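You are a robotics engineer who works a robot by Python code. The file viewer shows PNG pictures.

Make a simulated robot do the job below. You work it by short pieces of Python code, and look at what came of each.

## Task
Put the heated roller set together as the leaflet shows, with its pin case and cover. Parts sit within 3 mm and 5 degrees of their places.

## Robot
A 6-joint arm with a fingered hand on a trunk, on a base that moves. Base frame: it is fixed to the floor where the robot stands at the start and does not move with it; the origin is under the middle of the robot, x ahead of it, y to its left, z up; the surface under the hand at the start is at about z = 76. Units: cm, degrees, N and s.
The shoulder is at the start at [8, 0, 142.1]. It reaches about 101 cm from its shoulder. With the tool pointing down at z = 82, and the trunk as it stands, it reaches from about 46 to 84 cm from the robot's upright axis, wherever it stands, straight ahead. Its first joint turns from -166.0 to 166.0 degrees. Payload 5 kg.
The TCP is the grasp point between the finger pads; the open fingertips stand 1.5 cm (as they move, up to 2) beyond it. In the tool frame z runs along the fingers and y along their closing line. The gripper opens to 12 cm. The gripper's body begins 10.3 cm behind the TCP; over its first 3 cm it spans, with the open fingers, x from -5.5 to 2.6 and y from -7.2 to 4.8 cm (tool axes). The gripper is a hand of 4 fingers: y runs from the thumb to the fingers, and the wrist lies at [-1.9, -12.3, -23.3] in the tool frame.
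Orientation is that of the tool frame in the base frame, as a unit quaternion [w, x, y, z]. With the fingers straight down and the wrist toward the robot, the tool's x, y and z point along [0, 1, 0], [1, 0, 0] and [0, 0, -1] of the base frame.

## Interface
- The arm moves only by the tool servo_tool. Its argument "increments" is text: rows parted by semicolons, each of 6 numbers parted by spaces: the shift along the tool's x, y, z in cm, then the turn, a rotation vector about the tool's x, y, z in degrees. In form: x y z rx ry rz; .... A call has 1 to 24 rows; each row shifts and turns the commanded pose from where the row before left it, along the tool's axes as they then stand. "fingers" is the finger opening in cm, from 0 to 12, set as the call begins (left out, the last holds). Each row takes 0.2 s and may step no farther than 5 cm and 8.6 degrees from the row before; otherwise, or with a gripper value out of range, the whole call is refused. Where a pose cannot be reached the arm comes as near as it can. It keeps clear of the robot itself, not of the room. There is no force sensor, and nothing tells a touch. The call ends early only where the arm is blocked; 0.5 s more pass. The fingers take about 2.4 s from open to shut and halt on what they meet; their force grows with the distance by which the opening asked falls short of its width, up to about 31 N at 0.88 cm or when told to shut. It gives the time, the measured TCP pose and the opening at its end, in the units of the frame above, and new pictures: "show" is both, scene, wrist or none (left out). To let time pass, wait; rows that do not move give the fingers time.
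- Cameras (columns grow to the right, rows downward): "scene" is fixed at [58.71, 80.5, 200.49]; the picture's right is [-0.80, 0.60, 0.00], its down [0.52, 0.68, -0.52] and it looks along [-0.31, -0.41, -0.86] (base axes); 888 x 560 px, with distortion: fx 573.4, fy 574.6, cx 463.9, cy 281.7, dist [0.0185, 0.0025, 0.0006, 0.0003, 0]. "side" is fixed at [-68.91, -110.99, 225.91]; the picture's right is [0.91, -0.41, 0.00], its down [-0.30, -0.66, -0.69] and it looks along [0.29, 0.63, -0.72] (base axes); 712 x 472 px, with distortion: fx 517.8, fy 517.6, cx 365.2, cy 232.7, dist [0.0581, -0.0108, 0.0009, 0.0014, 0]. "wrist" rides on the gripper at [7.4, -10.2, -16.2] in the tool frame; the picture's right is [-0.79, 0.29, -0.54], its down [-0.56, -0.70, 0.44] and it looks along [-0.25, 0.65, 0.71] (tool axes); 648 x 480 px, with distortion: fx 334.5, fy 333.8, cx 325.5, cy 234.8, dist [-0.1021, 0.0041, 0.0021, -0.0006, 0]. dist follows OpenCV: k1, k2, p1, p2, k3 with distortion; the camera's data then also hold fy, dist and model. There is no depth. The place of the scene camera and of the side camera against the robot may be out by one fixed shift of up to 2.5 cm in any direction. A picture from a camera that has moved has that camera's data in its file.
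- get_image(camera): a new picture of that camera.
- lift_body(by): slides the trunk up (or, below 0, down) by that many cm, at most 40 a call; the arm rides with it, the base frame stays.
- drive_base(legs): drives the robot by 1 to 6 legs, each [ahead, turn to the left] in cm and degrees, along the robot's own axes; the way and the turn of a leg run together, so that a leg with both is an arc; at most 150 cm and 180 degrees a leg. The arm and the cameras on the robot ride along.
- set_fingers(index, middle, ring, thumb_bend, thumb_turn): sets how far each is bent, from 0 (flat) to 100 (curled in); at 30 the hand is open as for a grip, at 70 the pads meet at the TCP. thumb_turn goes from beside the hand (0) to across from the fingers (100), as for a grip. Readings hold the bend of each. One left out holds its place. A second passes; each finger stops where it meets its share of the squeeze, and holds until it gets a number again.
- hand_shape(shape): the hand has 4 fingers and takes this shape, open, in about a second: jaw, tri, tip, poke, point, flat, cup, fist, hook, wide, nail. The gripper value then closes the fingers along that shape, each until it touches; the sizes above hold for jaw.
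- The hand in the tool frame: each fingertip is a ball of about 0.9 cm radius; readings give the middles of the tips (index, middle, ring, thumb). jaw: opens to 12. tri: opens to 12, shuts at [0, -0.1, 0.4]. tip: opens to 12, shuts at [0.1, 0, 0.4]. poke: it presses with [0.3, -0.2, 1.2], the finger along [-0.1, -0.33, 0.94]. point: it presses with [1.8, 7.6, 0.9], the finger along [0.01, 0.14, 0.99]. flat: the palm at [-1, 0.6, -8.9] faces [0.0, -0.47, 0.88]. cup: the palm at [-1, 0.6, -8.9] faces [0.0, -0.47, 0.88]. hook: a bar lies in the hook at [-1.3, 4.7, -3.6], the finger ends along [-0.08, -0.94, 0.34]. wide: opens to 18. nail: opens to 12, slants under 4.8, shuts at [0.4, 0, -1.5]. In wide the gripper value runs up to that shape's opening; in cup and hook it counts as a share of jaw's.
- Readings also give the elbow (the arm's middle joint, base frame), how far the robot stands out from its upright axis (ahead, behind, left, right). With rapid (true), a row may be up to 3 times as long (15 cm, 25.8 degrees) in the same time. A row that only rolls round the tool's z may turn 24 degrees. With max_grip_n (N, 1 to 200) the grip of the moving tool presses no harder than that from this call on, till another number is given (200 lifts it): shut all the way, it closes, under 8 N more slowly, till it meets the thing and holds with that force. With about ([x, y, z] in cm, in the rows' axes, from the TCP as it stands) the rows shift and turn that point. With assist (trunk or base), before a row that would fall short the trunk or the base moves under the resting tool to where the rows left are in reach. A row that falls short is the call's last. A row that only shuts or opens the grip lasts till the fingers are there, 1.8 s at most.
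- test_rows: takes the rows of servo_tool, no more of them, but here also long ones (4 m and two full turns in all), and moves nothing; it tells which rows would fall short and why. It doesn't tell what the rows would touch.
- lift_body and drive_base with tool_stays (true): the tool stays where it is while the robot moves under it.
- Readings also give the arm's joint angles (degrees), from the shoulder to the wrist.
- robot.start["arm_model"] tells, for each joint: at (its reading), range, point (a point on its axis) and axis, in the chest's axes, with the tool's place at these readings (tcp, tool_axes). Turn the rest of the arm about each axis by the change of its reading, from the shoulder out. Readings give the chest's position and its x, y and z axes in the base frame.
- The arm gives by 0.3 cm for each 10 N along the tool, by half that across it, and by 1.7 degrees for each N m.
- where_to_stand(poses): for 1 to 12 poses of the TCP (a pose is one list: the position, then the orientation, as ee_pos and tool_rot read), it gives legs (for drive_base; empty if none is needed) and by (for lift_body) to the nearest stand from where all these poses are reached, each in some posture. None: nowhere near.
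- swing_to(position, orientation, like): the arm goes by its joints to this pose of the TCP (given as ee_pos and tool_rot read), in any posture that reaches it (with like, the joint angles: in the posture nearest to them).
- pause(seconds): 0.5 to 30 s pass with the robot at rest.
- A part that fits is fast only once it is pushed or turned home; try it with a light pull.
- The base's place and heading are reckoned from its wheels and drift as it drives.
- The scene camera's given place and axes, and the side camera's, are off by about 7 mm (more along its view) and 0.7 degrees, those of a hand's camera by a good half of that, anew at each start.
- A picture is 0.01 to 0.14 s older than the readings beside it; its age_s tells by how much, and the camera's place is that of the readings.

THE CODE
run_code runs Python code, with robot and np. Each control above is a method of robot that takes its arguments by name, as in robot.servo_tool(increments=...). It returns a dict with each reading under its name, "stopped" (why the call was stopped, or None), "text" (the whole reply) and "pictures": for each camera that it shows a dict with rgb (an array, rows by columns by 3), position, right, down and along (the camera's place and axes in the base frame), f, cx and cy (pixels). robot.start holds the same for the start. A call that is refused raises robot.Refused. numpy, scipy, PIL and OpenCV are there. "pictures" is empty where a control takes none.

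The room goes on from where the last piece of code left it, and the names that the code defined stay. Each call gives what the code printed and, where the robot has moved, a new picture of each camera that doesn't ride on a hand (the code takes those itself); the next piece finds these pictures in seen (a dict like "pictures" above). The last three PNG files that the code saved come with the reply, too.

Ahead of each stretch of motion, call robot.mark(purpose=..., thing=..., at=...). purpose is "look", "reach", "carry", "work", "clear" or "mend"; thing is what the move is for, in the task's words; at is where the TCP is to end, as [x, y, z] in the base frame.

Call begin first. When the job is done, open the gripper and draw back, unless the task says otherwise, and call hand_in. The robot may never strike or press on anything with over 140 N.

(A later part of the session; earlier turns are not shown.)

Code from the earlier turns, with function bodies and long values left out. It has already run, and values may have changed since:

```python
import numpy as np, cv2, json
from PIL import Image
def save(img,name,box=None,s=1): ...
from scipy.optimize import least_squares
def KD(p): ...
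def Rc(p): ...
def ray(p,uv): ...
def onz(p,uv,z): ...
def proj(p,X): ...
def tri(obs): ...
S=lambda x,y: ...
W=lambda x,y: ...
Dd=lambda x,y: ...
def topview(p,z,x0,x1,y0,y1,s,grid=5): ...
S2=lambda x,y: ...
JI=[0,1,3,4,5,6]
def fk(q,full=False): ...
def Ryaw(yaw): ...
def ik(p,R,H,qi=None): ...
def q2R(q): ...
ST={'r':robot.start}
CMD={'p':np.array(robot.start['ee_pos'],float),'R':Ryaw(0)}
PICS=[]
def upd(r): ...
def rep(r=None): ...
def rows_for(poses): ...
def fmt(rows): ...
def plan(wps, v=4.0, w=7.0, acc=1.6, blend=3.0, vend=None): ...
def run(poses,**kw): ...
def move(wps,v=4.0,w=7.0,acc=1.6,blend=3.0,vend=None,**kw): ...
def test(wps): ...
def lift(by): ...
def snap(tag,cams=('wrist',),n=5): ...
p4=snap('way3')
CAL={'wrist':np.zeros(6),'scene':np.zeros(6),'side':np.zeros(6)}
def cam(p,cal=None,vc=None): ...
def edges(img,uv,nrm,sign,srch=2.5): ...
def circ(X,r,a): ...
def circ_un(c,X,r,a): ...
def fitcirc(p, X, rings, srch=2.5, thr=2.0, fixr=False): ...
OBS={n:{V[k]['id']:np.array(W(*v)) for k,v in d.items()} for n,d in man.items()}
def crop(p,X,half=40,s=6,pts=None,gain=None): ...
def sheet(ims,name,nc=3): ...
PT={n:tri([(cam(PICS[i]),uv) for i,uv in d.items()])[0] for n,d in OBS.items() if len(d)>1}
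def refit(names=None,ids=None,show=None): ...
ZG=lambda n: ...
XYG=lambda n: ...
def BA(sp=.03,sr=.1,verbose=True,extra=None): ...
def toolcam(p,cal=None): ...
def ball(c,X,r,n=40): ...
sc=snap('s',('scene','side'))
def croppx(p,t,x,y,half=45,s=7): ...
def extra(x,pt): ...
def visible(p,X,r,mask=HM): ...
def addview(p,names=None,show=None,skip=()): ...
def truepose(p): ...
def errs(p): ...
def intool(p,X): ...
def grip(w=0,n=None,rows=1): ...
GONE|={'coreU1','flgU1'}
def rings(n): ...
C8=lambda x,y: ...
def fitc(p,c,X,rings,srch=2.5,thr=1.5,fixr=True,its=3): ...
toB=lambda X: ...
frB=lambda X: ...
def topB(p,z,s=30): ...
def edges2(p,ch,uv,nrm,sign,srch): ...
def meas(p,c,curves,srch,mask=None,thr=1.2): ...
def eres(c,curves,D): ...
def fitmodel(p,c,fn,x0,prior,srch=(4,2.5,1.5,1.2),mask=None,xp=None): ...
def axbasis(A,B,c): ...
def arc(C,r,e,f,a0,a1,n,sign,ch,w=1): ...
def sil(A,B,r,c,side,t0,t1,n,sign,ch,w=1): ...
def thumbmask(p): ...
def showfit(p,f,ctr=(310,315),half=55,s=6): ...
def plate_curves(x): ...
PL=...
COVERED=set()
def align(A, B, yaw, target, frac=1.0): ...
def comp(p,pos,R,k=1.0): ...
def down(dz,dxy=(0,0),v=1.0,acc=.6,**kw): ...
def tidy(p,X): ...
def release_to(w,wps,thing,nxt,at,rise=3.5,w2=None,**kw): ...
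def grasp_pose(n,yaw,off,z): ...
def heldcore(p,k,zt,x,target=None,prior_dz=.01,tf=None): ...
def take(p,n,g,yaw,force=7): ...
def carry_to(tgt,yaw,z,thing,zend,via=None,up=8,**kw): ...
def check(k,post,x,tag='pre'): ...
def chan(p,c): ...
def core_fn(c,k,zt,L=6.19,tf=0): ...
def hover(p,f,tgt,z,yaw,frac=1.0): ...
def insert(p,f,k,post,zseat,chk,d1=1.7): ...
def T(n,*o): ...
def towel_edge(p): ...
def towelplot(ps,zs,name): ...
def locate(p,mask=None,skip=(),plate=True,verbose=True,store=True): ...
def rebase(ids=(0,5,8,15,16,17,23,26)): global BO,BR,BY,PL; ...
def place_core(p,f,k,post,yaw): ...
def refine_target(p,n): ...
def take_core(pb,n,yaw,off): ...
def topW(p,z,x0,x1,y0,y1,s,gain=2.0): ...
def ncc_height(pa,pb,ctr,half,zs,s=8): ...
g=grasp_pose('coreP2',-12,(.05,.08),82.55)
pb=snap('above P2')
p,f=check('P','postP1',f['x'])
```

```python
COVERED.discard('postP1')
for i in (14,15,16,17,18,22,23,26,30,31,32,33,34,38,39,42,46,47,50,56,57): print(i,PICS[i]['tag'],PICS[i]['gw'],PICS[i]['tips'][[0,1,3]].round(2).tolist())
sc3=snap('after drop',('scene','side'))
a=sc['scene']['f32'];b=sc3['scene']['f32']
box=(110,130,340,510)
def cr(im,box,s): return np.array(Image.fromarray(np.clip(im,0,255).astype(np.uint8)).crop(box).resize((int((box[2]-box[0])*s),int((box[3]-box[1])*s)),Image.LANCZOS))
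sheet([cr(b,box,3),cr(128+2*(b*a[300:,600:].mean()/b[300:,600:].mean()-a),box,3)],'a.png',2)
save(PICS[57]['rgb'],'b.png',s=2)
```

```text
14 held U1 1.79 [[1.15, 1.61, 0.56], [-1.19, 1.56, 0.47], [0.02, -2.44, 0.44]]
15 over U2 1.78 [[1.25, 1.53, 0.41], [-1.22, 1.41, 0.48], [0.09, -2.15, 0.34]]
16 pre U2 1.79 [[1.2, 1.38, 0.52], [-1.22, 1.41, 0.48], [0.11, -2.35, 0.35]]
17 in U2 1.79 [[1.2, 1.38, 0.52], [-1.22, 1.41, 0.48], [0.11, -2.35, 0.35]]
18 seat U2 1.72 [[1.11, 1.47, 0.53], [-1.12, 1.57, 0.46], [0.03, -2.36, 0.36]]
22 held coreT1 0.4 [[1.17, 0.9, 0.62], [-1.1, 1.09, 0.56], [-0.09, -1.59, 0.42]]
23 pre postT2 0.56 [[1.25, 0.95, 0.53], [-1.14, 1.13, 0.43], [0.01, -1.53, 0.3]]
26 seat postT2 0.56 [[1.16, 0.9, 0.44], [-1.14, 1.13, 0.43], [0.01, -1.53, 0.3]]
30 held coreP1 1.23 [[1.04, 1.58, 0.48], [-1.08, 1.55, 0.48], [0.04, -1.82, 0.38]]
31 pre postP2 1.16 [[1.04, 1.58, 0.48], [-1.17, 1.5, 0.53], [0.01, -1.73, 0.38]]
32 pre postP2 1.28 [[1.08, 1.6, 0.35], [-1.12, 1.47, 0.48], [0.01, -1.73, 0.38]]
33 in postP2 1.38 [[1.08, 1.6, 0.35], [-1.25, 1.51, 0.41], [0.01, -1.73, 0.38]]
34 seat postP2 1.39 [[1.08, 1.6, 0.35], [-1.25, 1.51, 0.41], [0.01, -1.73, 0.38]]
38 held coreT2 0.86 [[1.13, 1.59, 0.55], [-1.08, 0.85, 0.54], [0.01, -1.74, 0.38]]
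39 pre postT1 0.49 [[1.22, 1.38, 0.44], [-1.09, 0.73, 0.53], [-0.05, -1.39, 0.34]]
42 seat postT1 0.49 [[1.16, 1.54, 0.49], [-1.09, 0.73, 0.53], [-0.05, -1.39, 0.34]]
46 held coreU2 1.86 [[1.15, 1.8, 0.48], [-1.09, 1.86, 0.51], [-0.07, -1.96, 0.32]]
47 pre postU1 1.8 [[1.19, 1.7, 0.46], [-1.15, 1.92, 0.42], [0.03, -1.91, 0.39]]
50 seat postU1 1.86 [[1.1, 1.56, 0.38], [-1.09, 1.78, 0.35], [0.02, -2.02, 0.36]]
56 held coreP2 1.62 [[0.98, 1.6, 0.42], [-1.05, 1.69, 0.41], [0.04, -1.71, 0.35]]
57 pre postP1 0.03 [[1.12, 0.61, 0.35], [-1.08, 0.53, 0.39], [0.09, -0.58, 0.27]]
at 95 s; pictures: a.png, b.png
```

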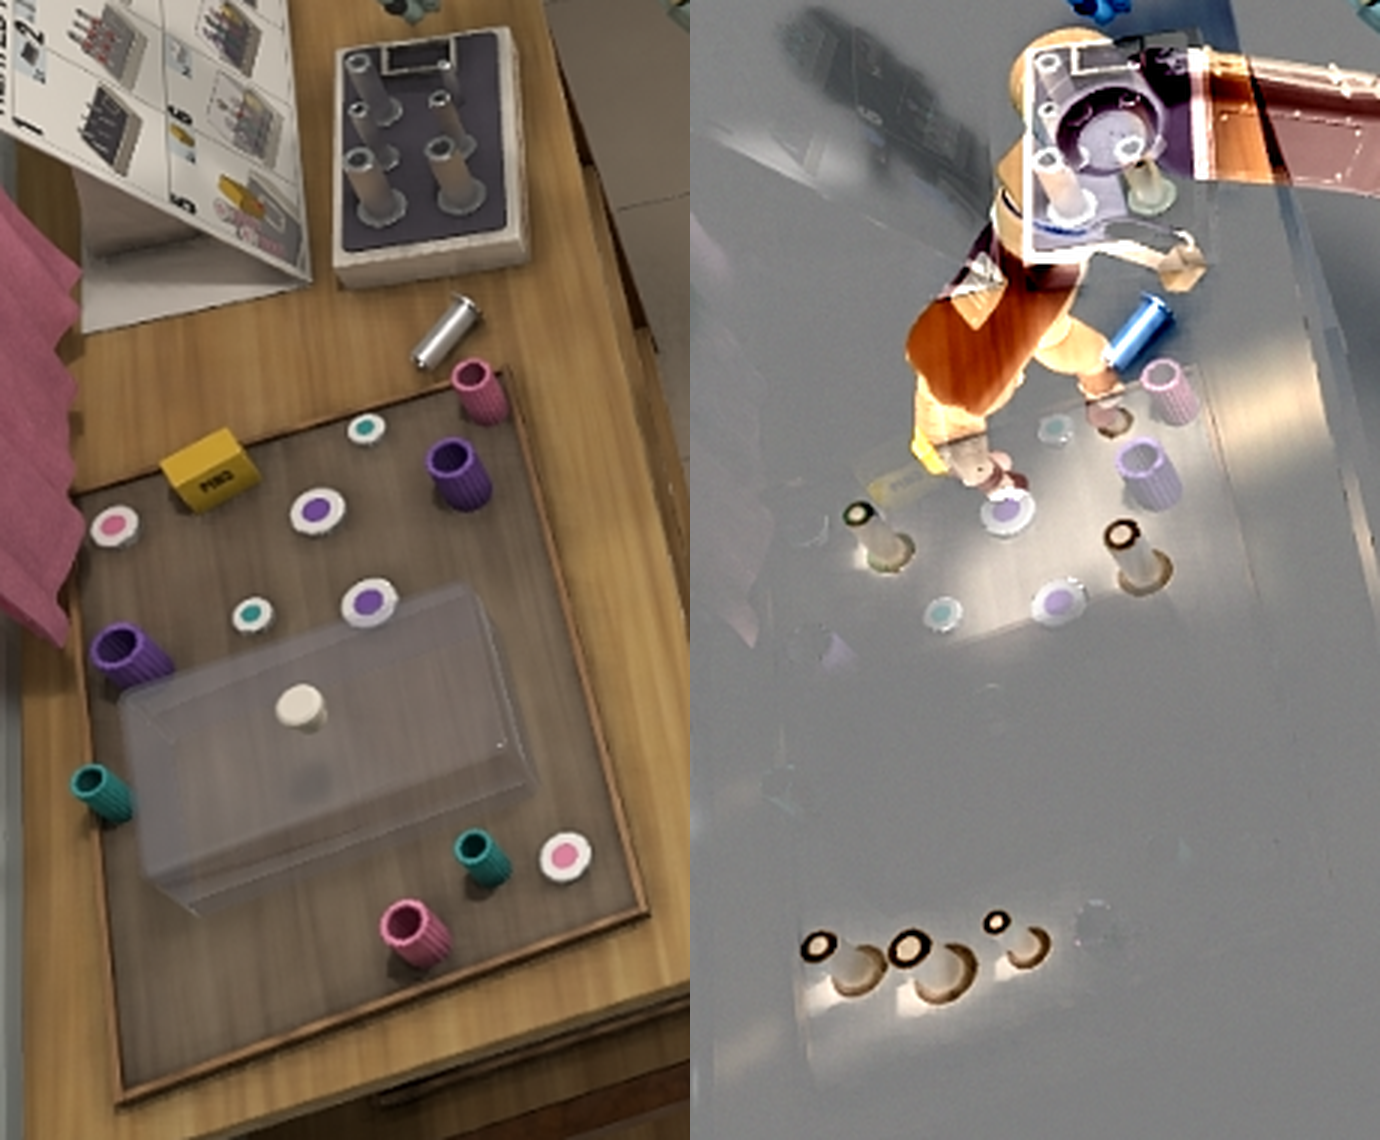

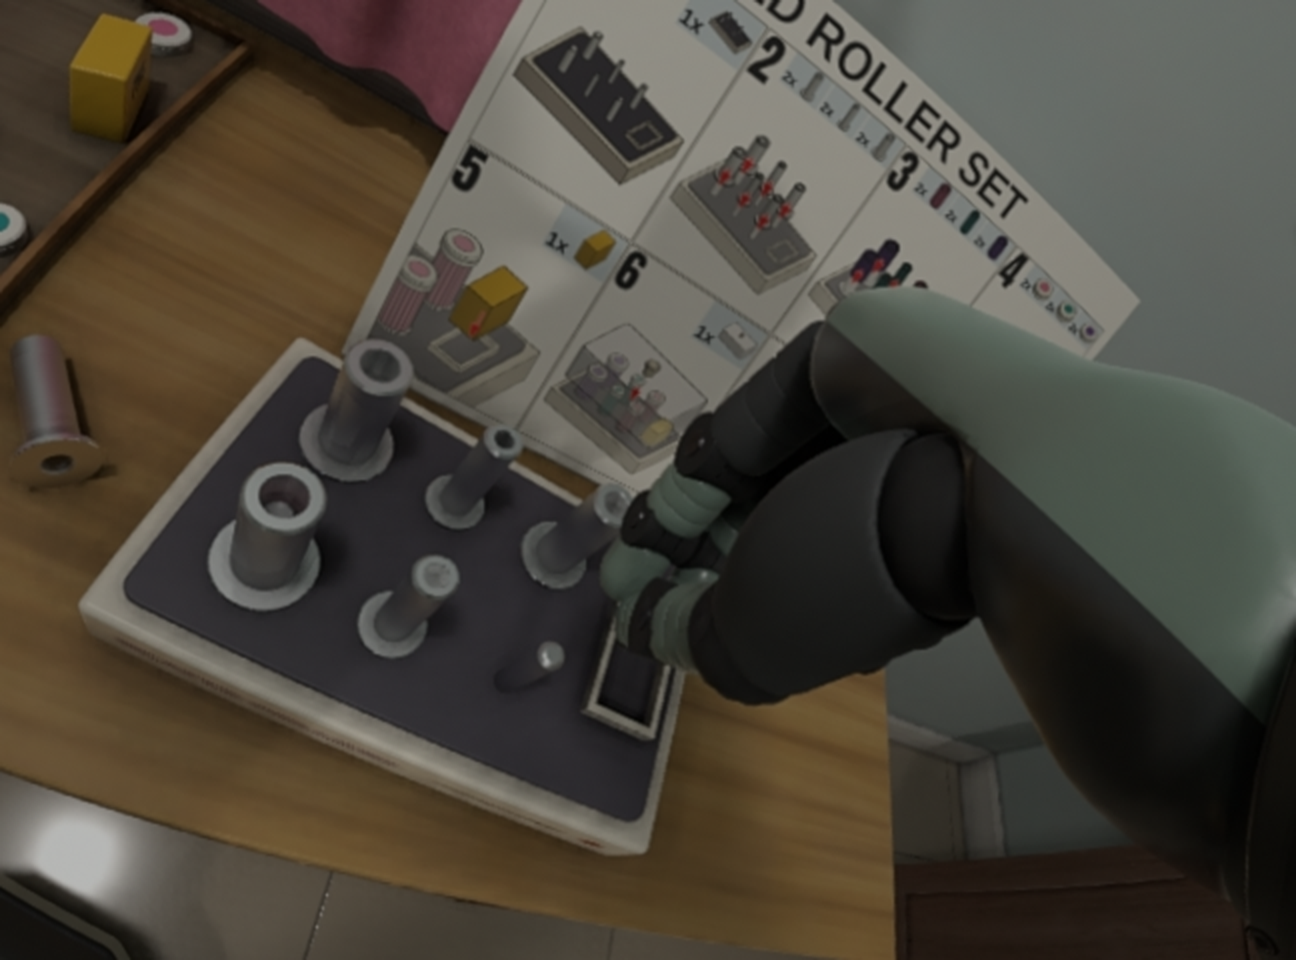

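```python
ps=sc3['scene']
def calib_scene(ps):
    for it in range(3):
        c=cam(ps);o=[]
        for n in PT:
            if n in GONE or n[:3] not in('cap','slv','kno'): continue
            uv=proj(c,PT[n])[0]
            if it==0 and n in SM: uv=np.array(SM[n])
            elif it==0: continue
            else:
                rg=rings(n);f=fitc(ps,c,PT[n],rg,srch=1.5,its=2,fixr=False)
                if not f or f['rms']>.25: continue
                uv=f['uv']
            o.append((n,uv))
        cv=plate_curves(PL);D=meas(ps,c,cv,1.5,None,6) if it else []
        def fr(x):
            c=cam(ps,x);return np.r_[((proj(c,[PT[n] for n,u in o])-[u for n,u in o])/.15).ravel(),eres(c,cv,D)/.6 if it else [],x/([1.5]*3+[.7]*3)]
        s=least_squares(fr,CAL['scene'],loss='soft_l1');CAL['scene']=s.x
    print(s.x,[(n,np.round(proj(cam(ps),PT[n])[0]-u,2).tolist()) for n,u in o])
SM={'capT1':S(548,191),'capU1':S(474,314),'capP1':S(171,338),'capP2':S(847,833),'capT2':S(376,470),'knob':S(450,608),'slvT1':S(135,720),'slvP2':S(607,933),'slvP1':S(706,110)}
calib_scene(ps)
ZT=76.2
def lying(x):
    h=np.radians(x[2]);al=np.arctan((1.77-1.06)/6.25);a=np.array([np.cos(h)*np.cos(al),np.sin(h)*np.cos(al),np.sin(al)])
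    A=np.array([x[0],x[1],ZT+1.06*np.cos(al)-.15*np.sin(al)+x[3]]);return A,a
def ly_curves(c,x):
    A,a=lying(x);B=A+6.55*a;u,e,f_=axbasis(A,B,c)
    o=[sil(A,B,1.06,c,1,.05,.7,20,0,'rgb'),sil(A,B,1.06,c,-1,.05,.7,20,0,'rgb')]
    if (c['position']-B)@a>0: o+=[arc(B,.61,e,f_,0,350,30,0,'rgb'),arc(B,1.77,e,f_,-100,100,40,0,'rgb',.6),arc(A+.15*a,1.06,e,f_,-80,80,20,0,'rgb',.6)]
    else: o+=[arc(A,.61,e,f_,0,350,30,0,'rgb',.5),arc(B-.3*a,1.77,e,f_,-100,100,40,0,'rgb',.6)]
    return o
pw=PICS[57]
Bq=onz(cam(pw),W(58,463),ZT+1.76)[0];Aq=onz(cam(ps),(110+423/3-.33,130+360/3-.33),ZT+1.05)[0];print(Aq,Bq,np.linalg.norm(Aq-Bq))
x=np.r_[Aq[:2],np.degrees(np.arctan2(*(Bq-Aq)[1::-1])),0]
x[:2]=(Bq-6.55*lying(x)[1])[:2]
def fit_lying(x,views,mask=None):
    for s_ in (3,2,1.5,1.2):
        Ds=[meas(p_,cam(p_),ly_curves(cam(p_),x),s_ if p_['cam']=='wrist' else min(s_,1.5),mask if p_['cam']=='wrist' else None) for p_ in views]
        x=least_squares(lambda y:np.r_[np.concatenate([eres(cam(p_),ly_curves(cam(p_),y),D) for p_,D in zip(views,Ds)]),y[3]*30],x,loss='cauchy',f_scale=.4).x
    A,a=lying(x)
    sheet([crop(p_,A+3*a,*((60,6) if p_['cam']=='wrist' else (24,15)),[np.vstack([d[1] for d in D]),np.vstack([proj(cam(p_),cv[0][::2]) for cv in ly_curves(cam(p_),x)])]) for p_,D in zip(views,Ds)],'a.png',len(views))
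    print('lying',x,A,A+6.55*a,'B frame',toB(A),toB(A+6.55*a));return x
LX=fit_lying(x,[pw,ps])
q_=cam(ps);Image.fromarray(topview(q_,77,35,70,-40,0,25)).save('b.png')
```

```text
[-0.  0.  0. -0.  0. -0.] [('capU1', [1.17, 0.06]), ('capU2', [3.35, -1.24]), ('capT1', [3.56, -0.1]), ('slvU1', [2.84, -0.39]), ('slvP1', [2.8, 0.01]), ('knob', [3.08, -1.61]), ('slvP2', [2.21, -2.95]), ('capP2', [1.37, -2.44])]
[ 52.08 -19.99  77.25] [ 45.76 -21.8   77.96] 6.6183712066775815
lying [  52.05  -19.69 -161.67   -0.29] [ 52.05 -19.69  76.94] [ 45.87 -21.73  77.68] B frame [ 1.96 20.19 76.94] [-2.72 15.68 77.68]
at 95 s; pictures: a.png, b.png
```

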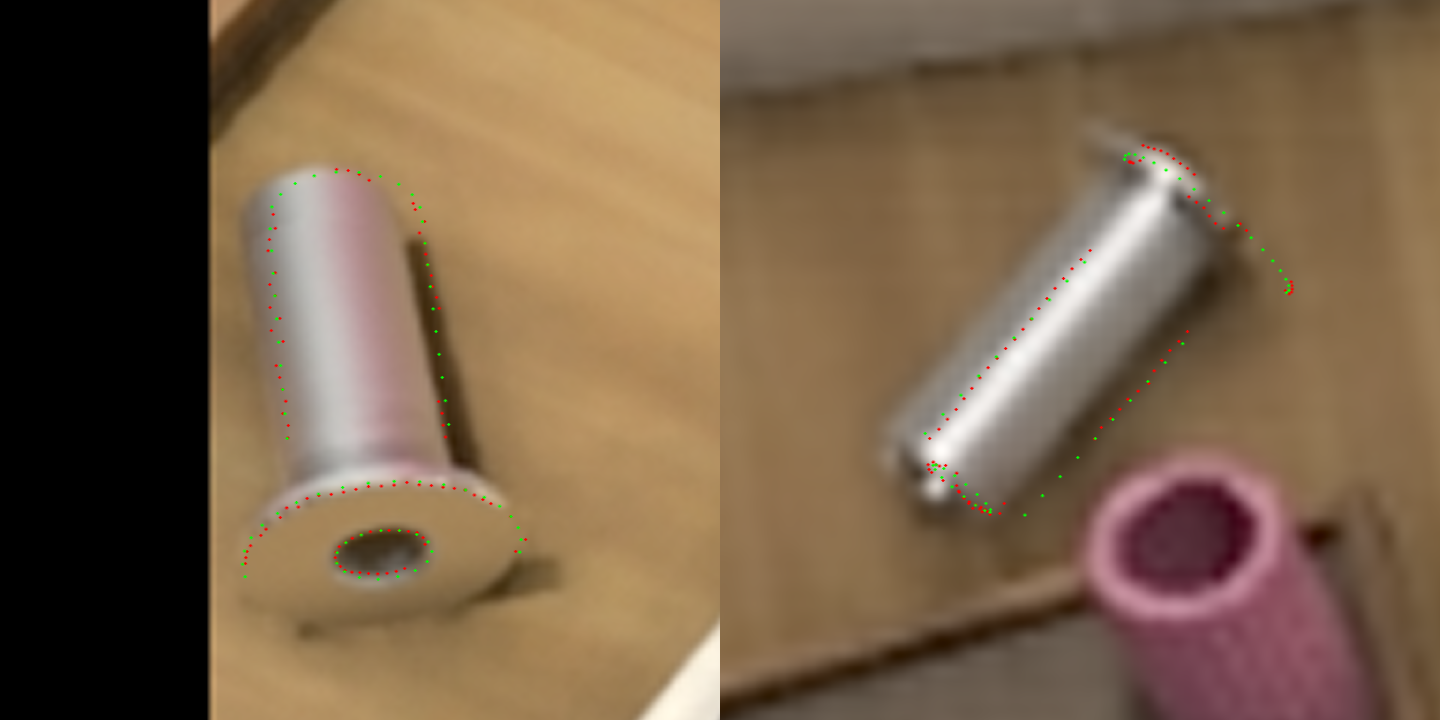

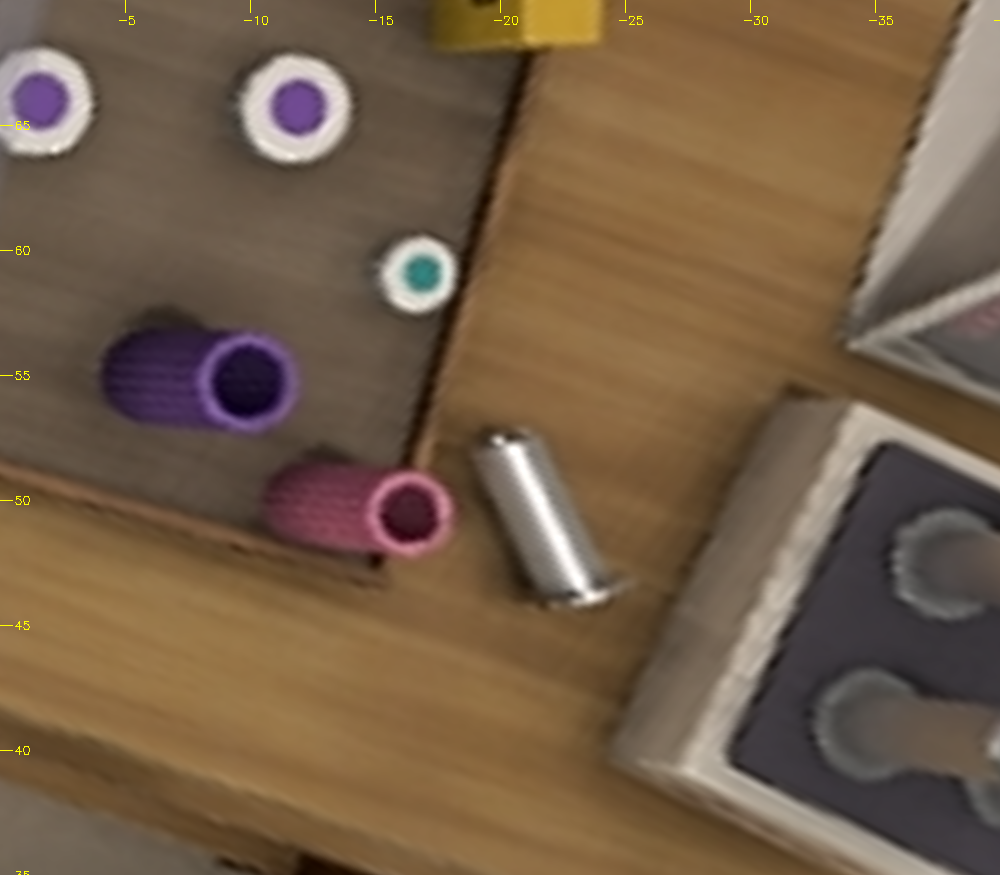

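```python
CAL['scene']=np.zeros(6);calib_scene(ps)
ctr=proj(cam(pw),lying(LX)[0]+3*lying(LX)[1])[0]
Aq=onz(cam(pw),ctr-60+np.array([322,215])/6,ZT+1.07)[0];As=onz(cam(ps),(110+423/3-.33,130+360/3-.33),ZT+1.05)[0];print(Aq,As,Bq)
x=np.r_[Aq[:2],np.degrees(np.arctan2(*(Bq-Aq)[1::-1])),0];x[:2]=(Bq-6.55*lying(x)[1])[:2]
def ly_curves(c,x):
    A,a=lying(x);B=A+6.55*a;u,e,f_=axbasis(A,B,c)
    o=[sil(A,B,1.06,c,1,.05,.7,20,-1,'B'),sil(A,B,1.06,c,-1,.05,.7,20,-1,'B')]
    if (c['position']-B)@a>0 and c['cam']=='wrist': o+=[arc(B,.61,e,f_,0,350,30,0,'rgb'),arc(A+.15*a,1.06,e,f_,-80,80,20,-1,'B',.8)]
    else: o+=[arc(B-.3*a,1.77,e,f_,-60,60,20,0,'rgb',.2)]
    return o
LX=fit_lying(x,[pw,ps])
```

```text
[-2.    0.31  1.48  0.17  0.8  -0.01] [('capU1', [0.04, 0.02]), ('capU2', [0.01, -0.02]), ('capT1', [0.05, 0.14]), ('capT2', [0.03, 0.07]), ('capP1', [-0.05, -0.03]), ('slvU1', [0.1, -0.0]), ('slvU2', [0.09, -0.15]), ('slvP1', [0.01, 0.03]), ('slvT1', [-0.06, 0.13]), ('knob', [-0.08, 0.13]), ('slvP2', [0.06, -0.12]), ('slvT2', [-0.04, -0.07]), ('capP2', [-0.08, 0.01])]
[ 51.69 -19.49  77.27] [ 51.39 -19.47  77.25] [ 45.76 -21.8   77.96]
lying [  51.87  -19.42 -159.     -0.1 ] [ 51.87 -19.42  77.14] [ 45.8  -21.75  77.88] B frame [ 1.69 20.36 77.14] [-2.78 15.63 77.88]
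at 95 s; pictures: a.png
```

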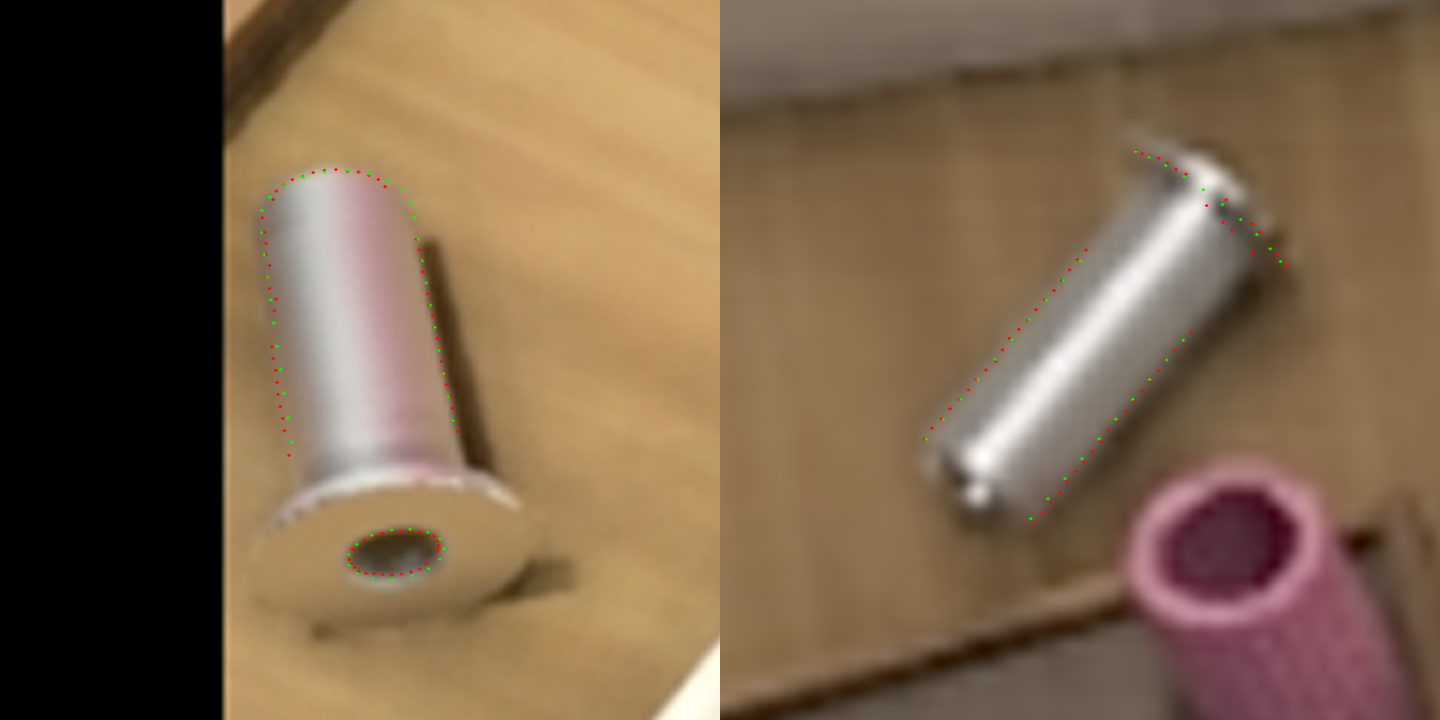

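```python
def Rhg(h,g):
    hv=np.array([np.cos(np.radians(h)),np.sin(np.radians(h)),0]);up=np.array([0,0,1.]);s_,c_=np.sin(np.radians(g)),np.cos(np.radians(g))
    z=s_*hv-c_*up;x=c_*hv+s_*up;return np.c_[x,np.cross(z,x),z]
A,a=lying(LX);G=A+2.6*a;print(G)
qn=np.array(ST['r']['joint angles'])[JI]
def ikpath(poses,H,qi):
    out=[]
    for p_,R_ in poses:
        qi,e=ik(np.array(p_,float),R_,H,qi);pts=fk(qi,True)[2]+[0,0,H];out.append((qi,e,pts[2],pts[4]))
    return out
for hh in (0,21,40,60,80):
    ps_=[(G,Rhg(21,-18)),(G+[0,0,14],Rhg(21,-10))]+[(G*(1-t)+t*np.array([61.5,9.5,77.5])+[0,0,16],Rhg(21+(hh-21)*t,-10+82*t)) for t in np.linspace(.2,1,5)]+[((61.5,9.5,89.3),Rhg(hh,72))]
    print('h',hh)
    for qq,e,el,wr in ikpath(ps_,133,qn): print('  ',qq.round(0),round(e,2),'elbow',el.round(0),'wrist',wr.round(0))
# hand outline from the scene picture
c=cam(sc['scene']);a_,R_=truepose(p4)
def onplane(uv,xt):
    d=ray(c,(160+uv[0]/6-.42,120+uv[1]/6-.42))[0];o=R_.T@(c['position']-a_);d=R_.T@d;return o+d*(xt-o[0])/d[0]
for n,uv,xt in [('th tip',(520,905),0),('th j1',(540,850),0),('th j2',(510,795),0),('th bulge',(465,745),0),('th outer',(543,765),0),('th base',(430,715),0),('ix tip',(355,1030),1.1),('ix dip',(318,1030),1.1),('ix pip',(270,1000),1.1),('ix mcp',(250,880),1.5),('cam',(682,598),7.4),('back',(135,755),-2)]: print(n,onplane(uv,xt))
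```

```text
[ 49.46 -20.34  77.43]
h 0
   [  9.   8. 101. -41. -99.  44.] 0.0 elbow [17. -1. 93.] wrist [ 50.  -7. 100.]
   [  12.   12.  121.  -39. -113.   31.] 0.0 elbow [20. -3. 94.] wrist [ 47.  -8. 115.]
   [   6.   10.  129.  -34. -112.   48.] 0.0 elbow [19. -1. 94.] wrist [ 44.  -4. 116.]
   [  -2.    4.  132.  -33. -104.   70.] 0.0 elbow [14.  0. 93.] wrist [ 41.   1. 114.]
   [-13.  -2. 130. -40. -92.  94.] 0.0 elbow [11.  1. 92.] wrist [ 39.   7. 110.]
   [-26.  -3. 122. -54. -83. 120.] 0.0 elbow [ 9.  1. 92.] wrist [ 38.  14. 105.]
   [-35.   0. 107. -71. -79. 148.] 0.0 elbow [11.  2. 92.] wrist [39. 22. 99.]
   [-35.  -0. 101. -73. -77. 154.] 0.0 elbow [11.  2. 92.] wrist [39. 22. 95.]
h 21
   [  9.   8. 101. -41. -99.  44.] 0.0 elbow [17. -1. 93.] wrist [ 50.  -7. 100.]
   [  12.   12.  121.  -39. -113.   31.] 0.0 elbow [20. -3. 94.] wrist [ 47.  -8. 115.]
   [   7.    9.  130.  -31. -111.   45.] 0.0 elbow [18. -1. 93.] wrist [ 43.  -5. 116.]
   [   1.    2.  134.  -26. -100.   62.] 0.0 elbow [13. -0. 92.] wrist [ 40.  -1. 114.]
   [ -6.  -5. 134. -27. -83.  81.] 0.0 elbow [ 8.  0. 92.] wrist [ 37.   3. 110.]
   [-16. -10. 128. -36. -66. 103.] 0.0 elbow [ 5. -1. 92.] wrist [ 36.   8. 105.]
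   [-25. -10. 117. -55. -52. 133.] 0.0 elbow [ 5. -1. 92.] wrist [36. 13. 99.]
   [-25. -10. 111. -60. -49. 141.] 0.0 elbow [ 5. -1. 92.] wrist [36. 13. 95.]
h 40
   [  9.   8. 101. -41. -99.  44.] 0.0 elbow [17. -1. 93.] wrist [ 50.  -7. 100.]
   [  12.   12.  121.  -39. -113.   31.] 0.0 elbow [20. -3. 94.] wrist [ 47.  -8. 115.]
   [   8.    8.  131.  -29. -109.   42.] 0.0 elbow [18. -1. 93.] wrist [ 43.  -5. 116.]
   [  5.   1. 135. -19. -97.  55.] 0.0 elbow [13. -0. 92.] wrist [ 39.  -3. 114.]
   [  2.  -6. 135. -13. -78.  66.] 0.0 elbow [ 7.  0. 92.] wrist [ 36.  -1. 110.]
   [ -3. -11. 130. -10. -56.  77.] 0.0 elbow [ 4. -0. 92.] wrist [ 35.   1. 105.]
   [ -9. -13. 120. -13. -32.  92.] 0.0 elbow [ 3. -1. 92.] wrist [36.  4. 99.]
   [ -9. -13. 113. -16. -25.  95.] 0.0 elbow [ 2. -1. 93.] wrist [36.  4. 95.]
h 60
   [  9.   8. 101. -41. -99.  44.] 0.0 elbow [17. -1. 93.] wrist [ 50.  -7. 100.]
   [  12.   12.  121.  -39. -113.   31.] 0.0 elbow [20. -3. 94.] wrist [ 47.  -8. 115.]
   [  10.    8.  131.  -26. -108.   39.] 0.0 elbow [17. -2. 93.] wrist [ 42.  -6. 116.]
   [  9.   1. 136. -11. -95.  47.] 0.0 elbow [12. -1. 92.] wrist [ 38.  -5. 114.]
   [ 10.  -5. 134.   4. -77.  50.] 0.0 elbow [ 8.  0. 92.] wrist [ 36.  -5. 110.]
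   [ 10.  -9. 127.  21. -59.  47.] 0.0 elbow [ 6.  0. 92.] wrist [ 37.  -5. 105.]
   [  7.  -8. 116.  44. -43.  36.] 0.0 elbow [ 6.  0. 92.] wrist [39. -4. 99.]
   [  7.  -9. 109.  50. -38.  28.] 0.0 elbow [ 6.  0. 92.] wrist [39. -4. 95.]
h 80
   [  9.   8. 101. -41. -99.  44.] 0.0 elbow [17. -1. 93.] wrist [ 50.  -7. 100.]
   [  12.   12.  121.  -39. -113.   31.] 0.0 elbow [20. -3. 94.] wrist [ 47.  -8. 115.]
   [  11.    7.  132.  -23. -107.   35.] 0.0 elbow [17. -2. 93.] wrist [ 41.  -7. 116.]
   [ 14.   1. 135.  -3. -94.  38.] 0.0 elbow [12. -1. 92.] wrist [ 38.  -7. 114.]
   [ 17.  -3. 131.  19. -80.  35.] 0.0 elbow [10. -1. 92.] wrist [ 37.  -9. 110.]
   [ 19.  -2. 121.  42. -70.  27.] 0.0 elbow [10. -1. 92.] wrist [ 40. -11. 105.]
   [ 16.   2. 105.  65. -65.  16.] 0.0 elbow [13. -1. 92.] wrist [ 45. -11.  99.]
   [ 16.   1.  99.  68. -62.   9.] 0.0 elbow [13. -1. 92.] wrist [ 45. -11.  95.]
th tip [ 0.   -3.43  1.08]
th j1 [ 0.   -4.92 -0.96]
th j2 [ 0.   -4.94 -4.36]
th bulge [ 0.   -4.46 -7.78]
th outer [ 0.   -6.36 -4.81]
th base [ 0.   -3.97 -9.94]
ix tip [1.1  3.44 0.64]
ix dip [ 1.1   4.4  -0.45]
ix pip [ 1.1   5.07 -3.18]
ix mcp [ 1.5   3.46 -9.38]
cam [  7.4  -11.13 -17.43]
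back [ -2.     3.99 -12.99]
at 95 s; pictures: none, as the robot has not moved
```

```python
ims=[]
for i in (8,9,12,13):
    p_=PICS[i];c=cam(p_);K_=PT['knob']
    def fn(x):
        A_=K_;B_=np.r_[K_[:2],x[0]];u,e,f_=axbasis(A_,B_,c)
        return [arc(B_,x[1],e,f_,-75,75,40,-1,'L'),sil(np.r_[K_[:2],x[0]+.9],B_,x[1],c,1,.1,.9,8,-1,'L'),sil(np.r_[K_[:2],x[0]+.9],B_,x[1],c,-1,.1,.9,8,-1,'L'),arc(np.r_[K_[:2],x[2]],x[3],e,f_,-80,80,30,-1,'L')]
    ff=fitmodel(p_,c,fn,[85.6,.95,87.4,1.6],np.array([3,3,3,.3]));print(i,ff['x'],round(ff['rms'],2));ims.append(crop(p_,np.r_[K_[:2],87],36,7,[ff['E'],ff['M']]))
sheet(ims,'a.png',4)
```

```text
8 [85.72  1.09 87.53  1.5 ] 0.09
9 [85.76  1.12 87.04  1.06] 0.08
12 [85.75  1.1  87.55  1.49] 0.11
13 [85.76  1.11 87.54  1.51] 0.08
at 95 s; pictures: none, as the robot has not moved
```

```python
Rp=Rhg(21,-18)
gp=G-Rp@[0,-.05,.45]+[0,0,.08];print(gp,[(gp+Rp@t).round(2) for t in ([1.1,2.5,.47],[-1.1,2.5,.47],[0,-2.5,.38])])
wps=[((44,-29,92.5),Rhg(40,-8)),(gp+[0,0,10],Rp),(gp+[0,0,3.2],Rp)]
test(wps+[(gp,Rp)])
robot.mark(purpose='mend',thing='dropped medium roller core',at=tidy(0,gp))
move(wps,blend=4,fingers=3.6)
pb=snap('above lying');locate(pb)
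LX2=fit_lying(LX,[pb,pw,ps],thumbmask(pb))
save(pb['rgb'],'b.png',s=2)
```

```text
[ 49.61 -20.34  77.94] [array([ 51.35, -22.35,  77.16]), array([ 49.39, -23.1 ,  77.84]), array([ 48.6 , -18.05,  77.58])]
every row is in reach
fingertips at the last pose, as now bent (base frame): [[50.7, -20.6, 77.2], [48.7, -21.2, 77.9], [48.4, -19.9, 85.7], [49.3, -19.8, 77.7]]
t 97.8 pos [49.43, -20.26, 81.21] err [-0.18  0.08  0.07] rot err [-0.08  0.12  0.01] w 3.55 H 132.96 stop None q [9.2, 9.1, 0.0, 105.6, -41.7, -103.8, 39.4]
view 60 vc [-0.12 -0.09  0.03  0.08  0.05  0.15] sd [0.01 0.02 0.03] plate n 0 rms 0.00 capT1[-0.  0.] slvP1[ 0.1 -0. ]
  true-cmd [-0.18  0.1   0.1 ] [0.02 0.28 0.11]
lying [  51.84  -19.43 -158.95   -0.05] [ 51.84 -19.43  77.19] [ 45.77 -21.76  77.93] B frame [ 1.66 20.34 77.19] [-2.8  15.6  77.93]
at 98 s; pictures: scene, side, b.png
```

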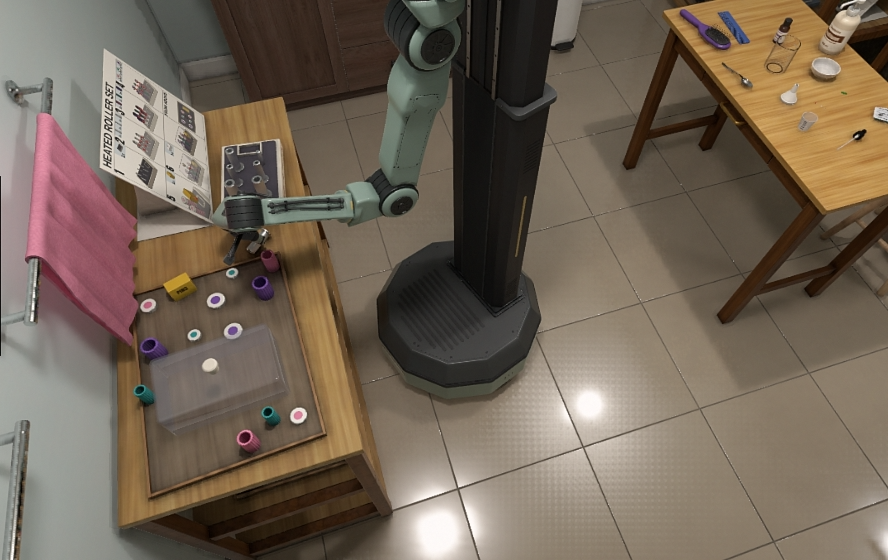

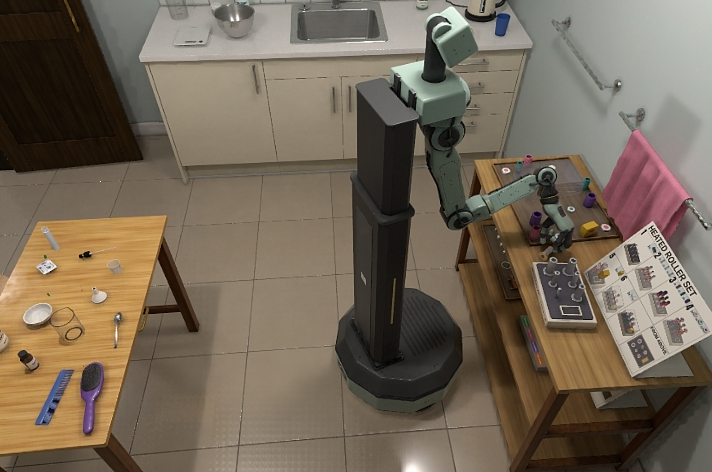

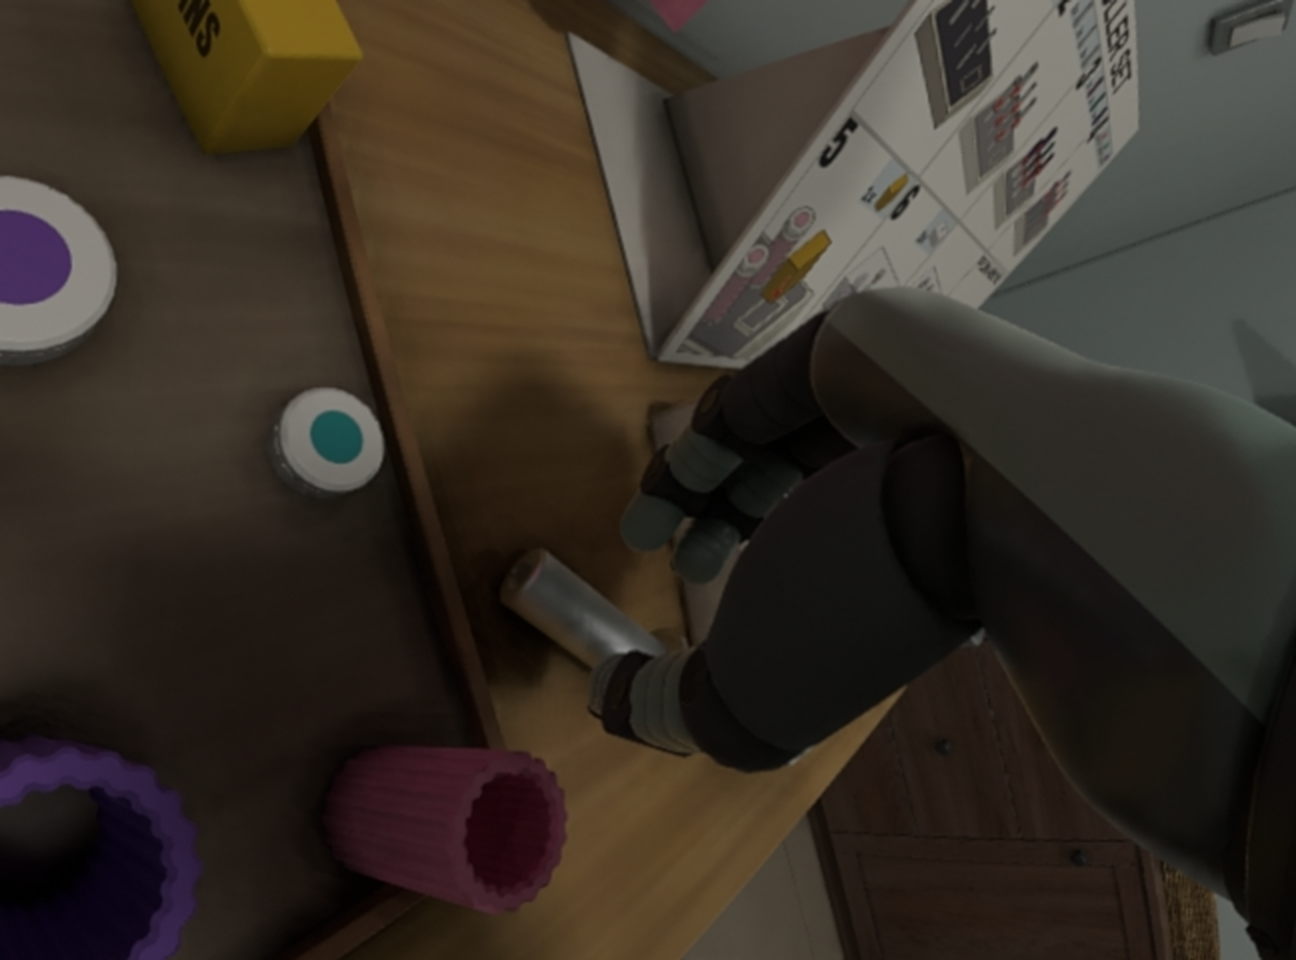

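```python
A,a=lying(LX2);G=A+2.6*a;gp=G-Rp@[0,-.05,.45]+[0,0,.06]
move([comp(pb,gp,Rp)],v=1.4,acc=.7)
pa=snap('at lying');locate(pa);print(intool(pa,A),intool(pa,G),intool(pa,A+6.55*a))
grip(1.35,12,rows=1)
ph=snap('held lying')
sheet([crop(x_,(315,315),80,5) for x_ in (pa,ph)],'a.png',2)
```

```text
t 98.8 pos [49.74, -20.45, 77.93] err [-0.02 -0.    0.06] rot err [-0.28  0.25  0.05] w 3.55 H 132.96 stop None q [9.3, 8.0, 0.0, 101.2, -41.0, -99.4, 43.1]
view 61 vc [ 0.13 -0.07 -0.01  0.07 -0.05  0.26] sd [0.01 0.01 0.02] plate n 22 rms 0.09 capT1[-0. -0.] slvP1[0.1 0. ]
  true-cmd [-0.11 -0.01  0.09] [-0.2   0.28  0.27]
[ 2.54 -0.17 -0.02] [-0.   -0.18  0.5 ] [-3.87 -0.18  1.3 ]
t 99.9 pos [49.75, -20.47, 77.92] err [-0.01 -0.02  0.05] rot err [-0.23  0.    0.04] w 1.68 H 132.96 stop None q [9.3, 7.9, 0.0, 101.2, -41.1, -99.2, 43.2]
[[1.06, 1.73, 0.52], [-1.06, 1.64, 0.53], [-3.31, -0.82, -6.84], [-0.04, -1.84, 0.42]]
at 100 s; pictures: scene, side, a.png
```

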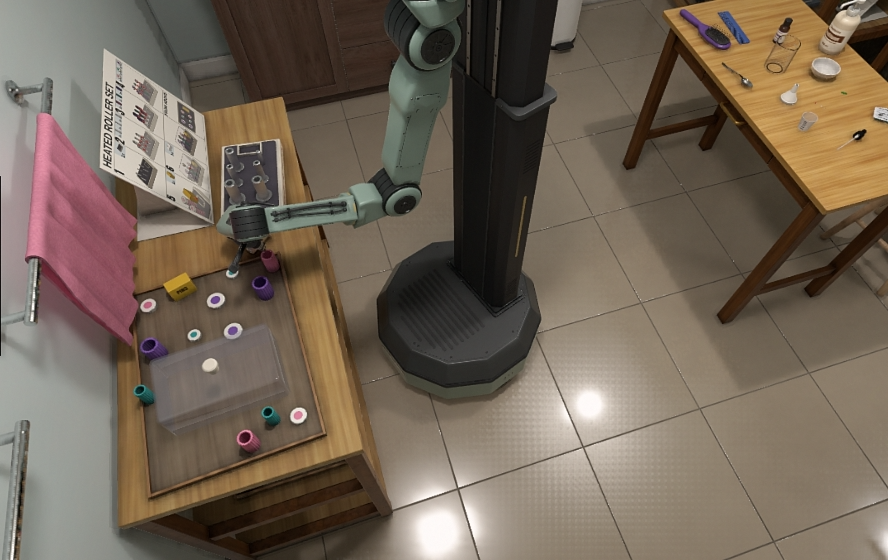

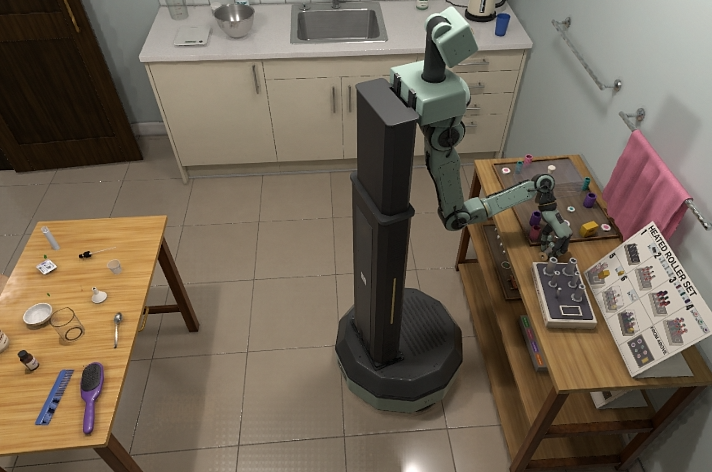

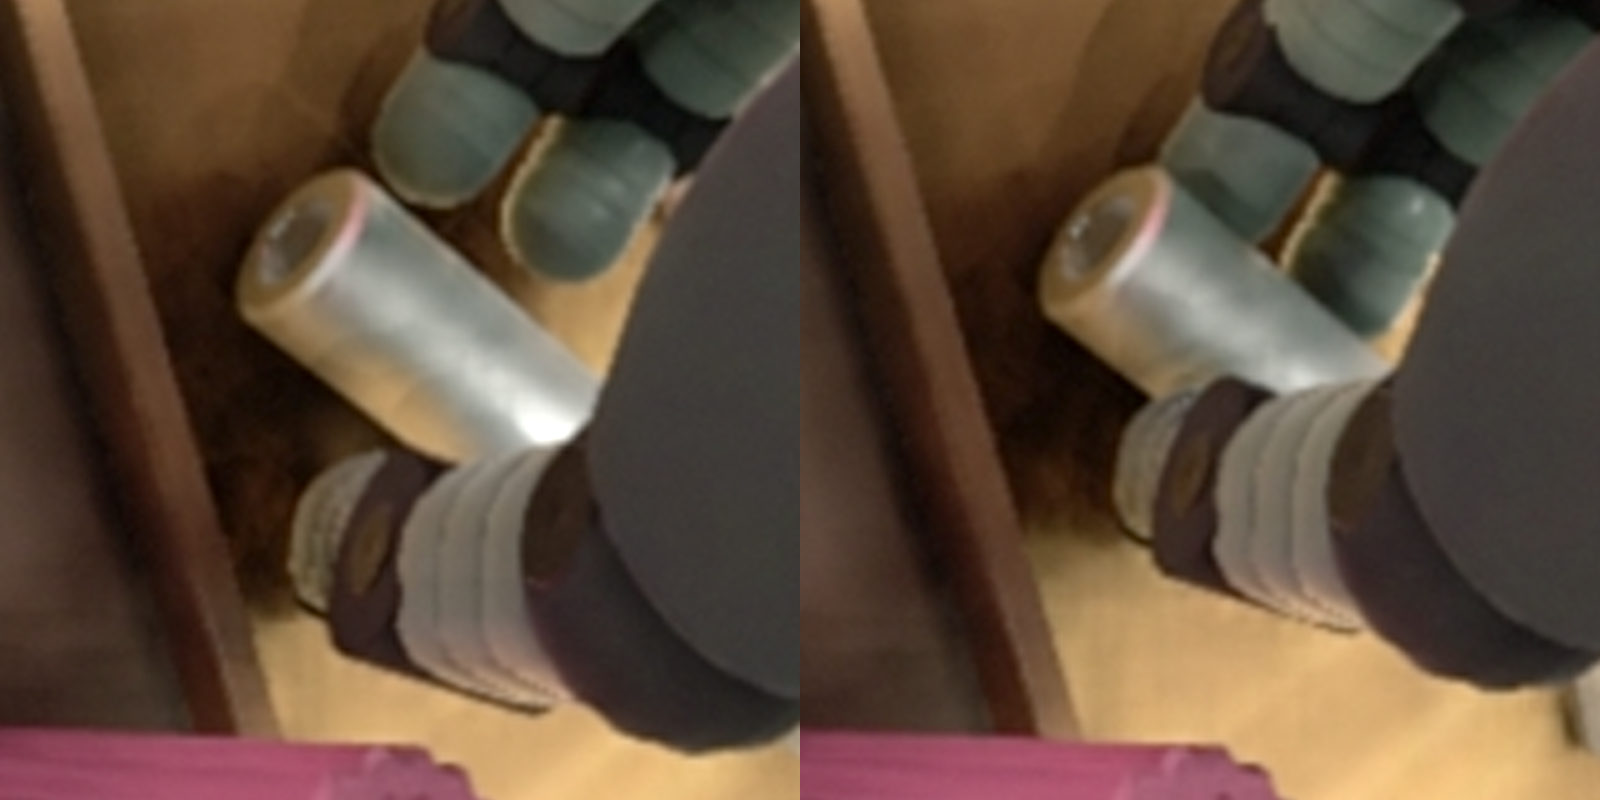

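```python
robot.mark(purpose='mend',thing='dropped medium roller core',at=[62.4,9.2,89.7])
move([(CMD['p']+[0,0,5],CMD['R'])],v=2,acc=.8)
ph2=snap('lifted lying');print(ph2['tips'].tolist())
sheet([crop(x_,(315,315),80,5) for x_ in (ph,ph2)],'a.png',2)
Rq=Rhg(55,78.4)
endp=np.array([62.5,9.5,85.75])-Rq@np.array([-3.87,-.15,1.3]);print(endp)
wps=[(CMD['p']+[0,0,6.5],Rhg(23,-12)),((54,-8,93),Rhg(38,30)),(endp+[-1,-2,4.5],Rhg(53,72)),(endp+[0,0,1.6],Rq)]
test(wps+[(endp,Rq)])
```

```text
t 101.4 pos [49.76, -20.23, 82.87] err [0.   0.22 0.  ] rot err [-0.24  0.14  0.16] w 1.68 H 132.96 stop None q [9.2, 9.9, 0.0, 107.3, -42.2, -105.3, 37.8]
[[1.06, 1.73, 0.52], [-1.19, 1.58, 0.54], [-3.36, -0.53, -7.78], [-0.02, -1.91, 0.34]]
[62.34  9.01 89.8 ]
every row is in reach
fingertips at the last pose, as now bent (base frame): [[64.2, 8.6, 90.8], [63.8, 8.3, 88.5], [57.2, 2.5, 88.0], [61.0, 10.4, 89.7]]
at 101 s; pictures: scene, side, a.png
```

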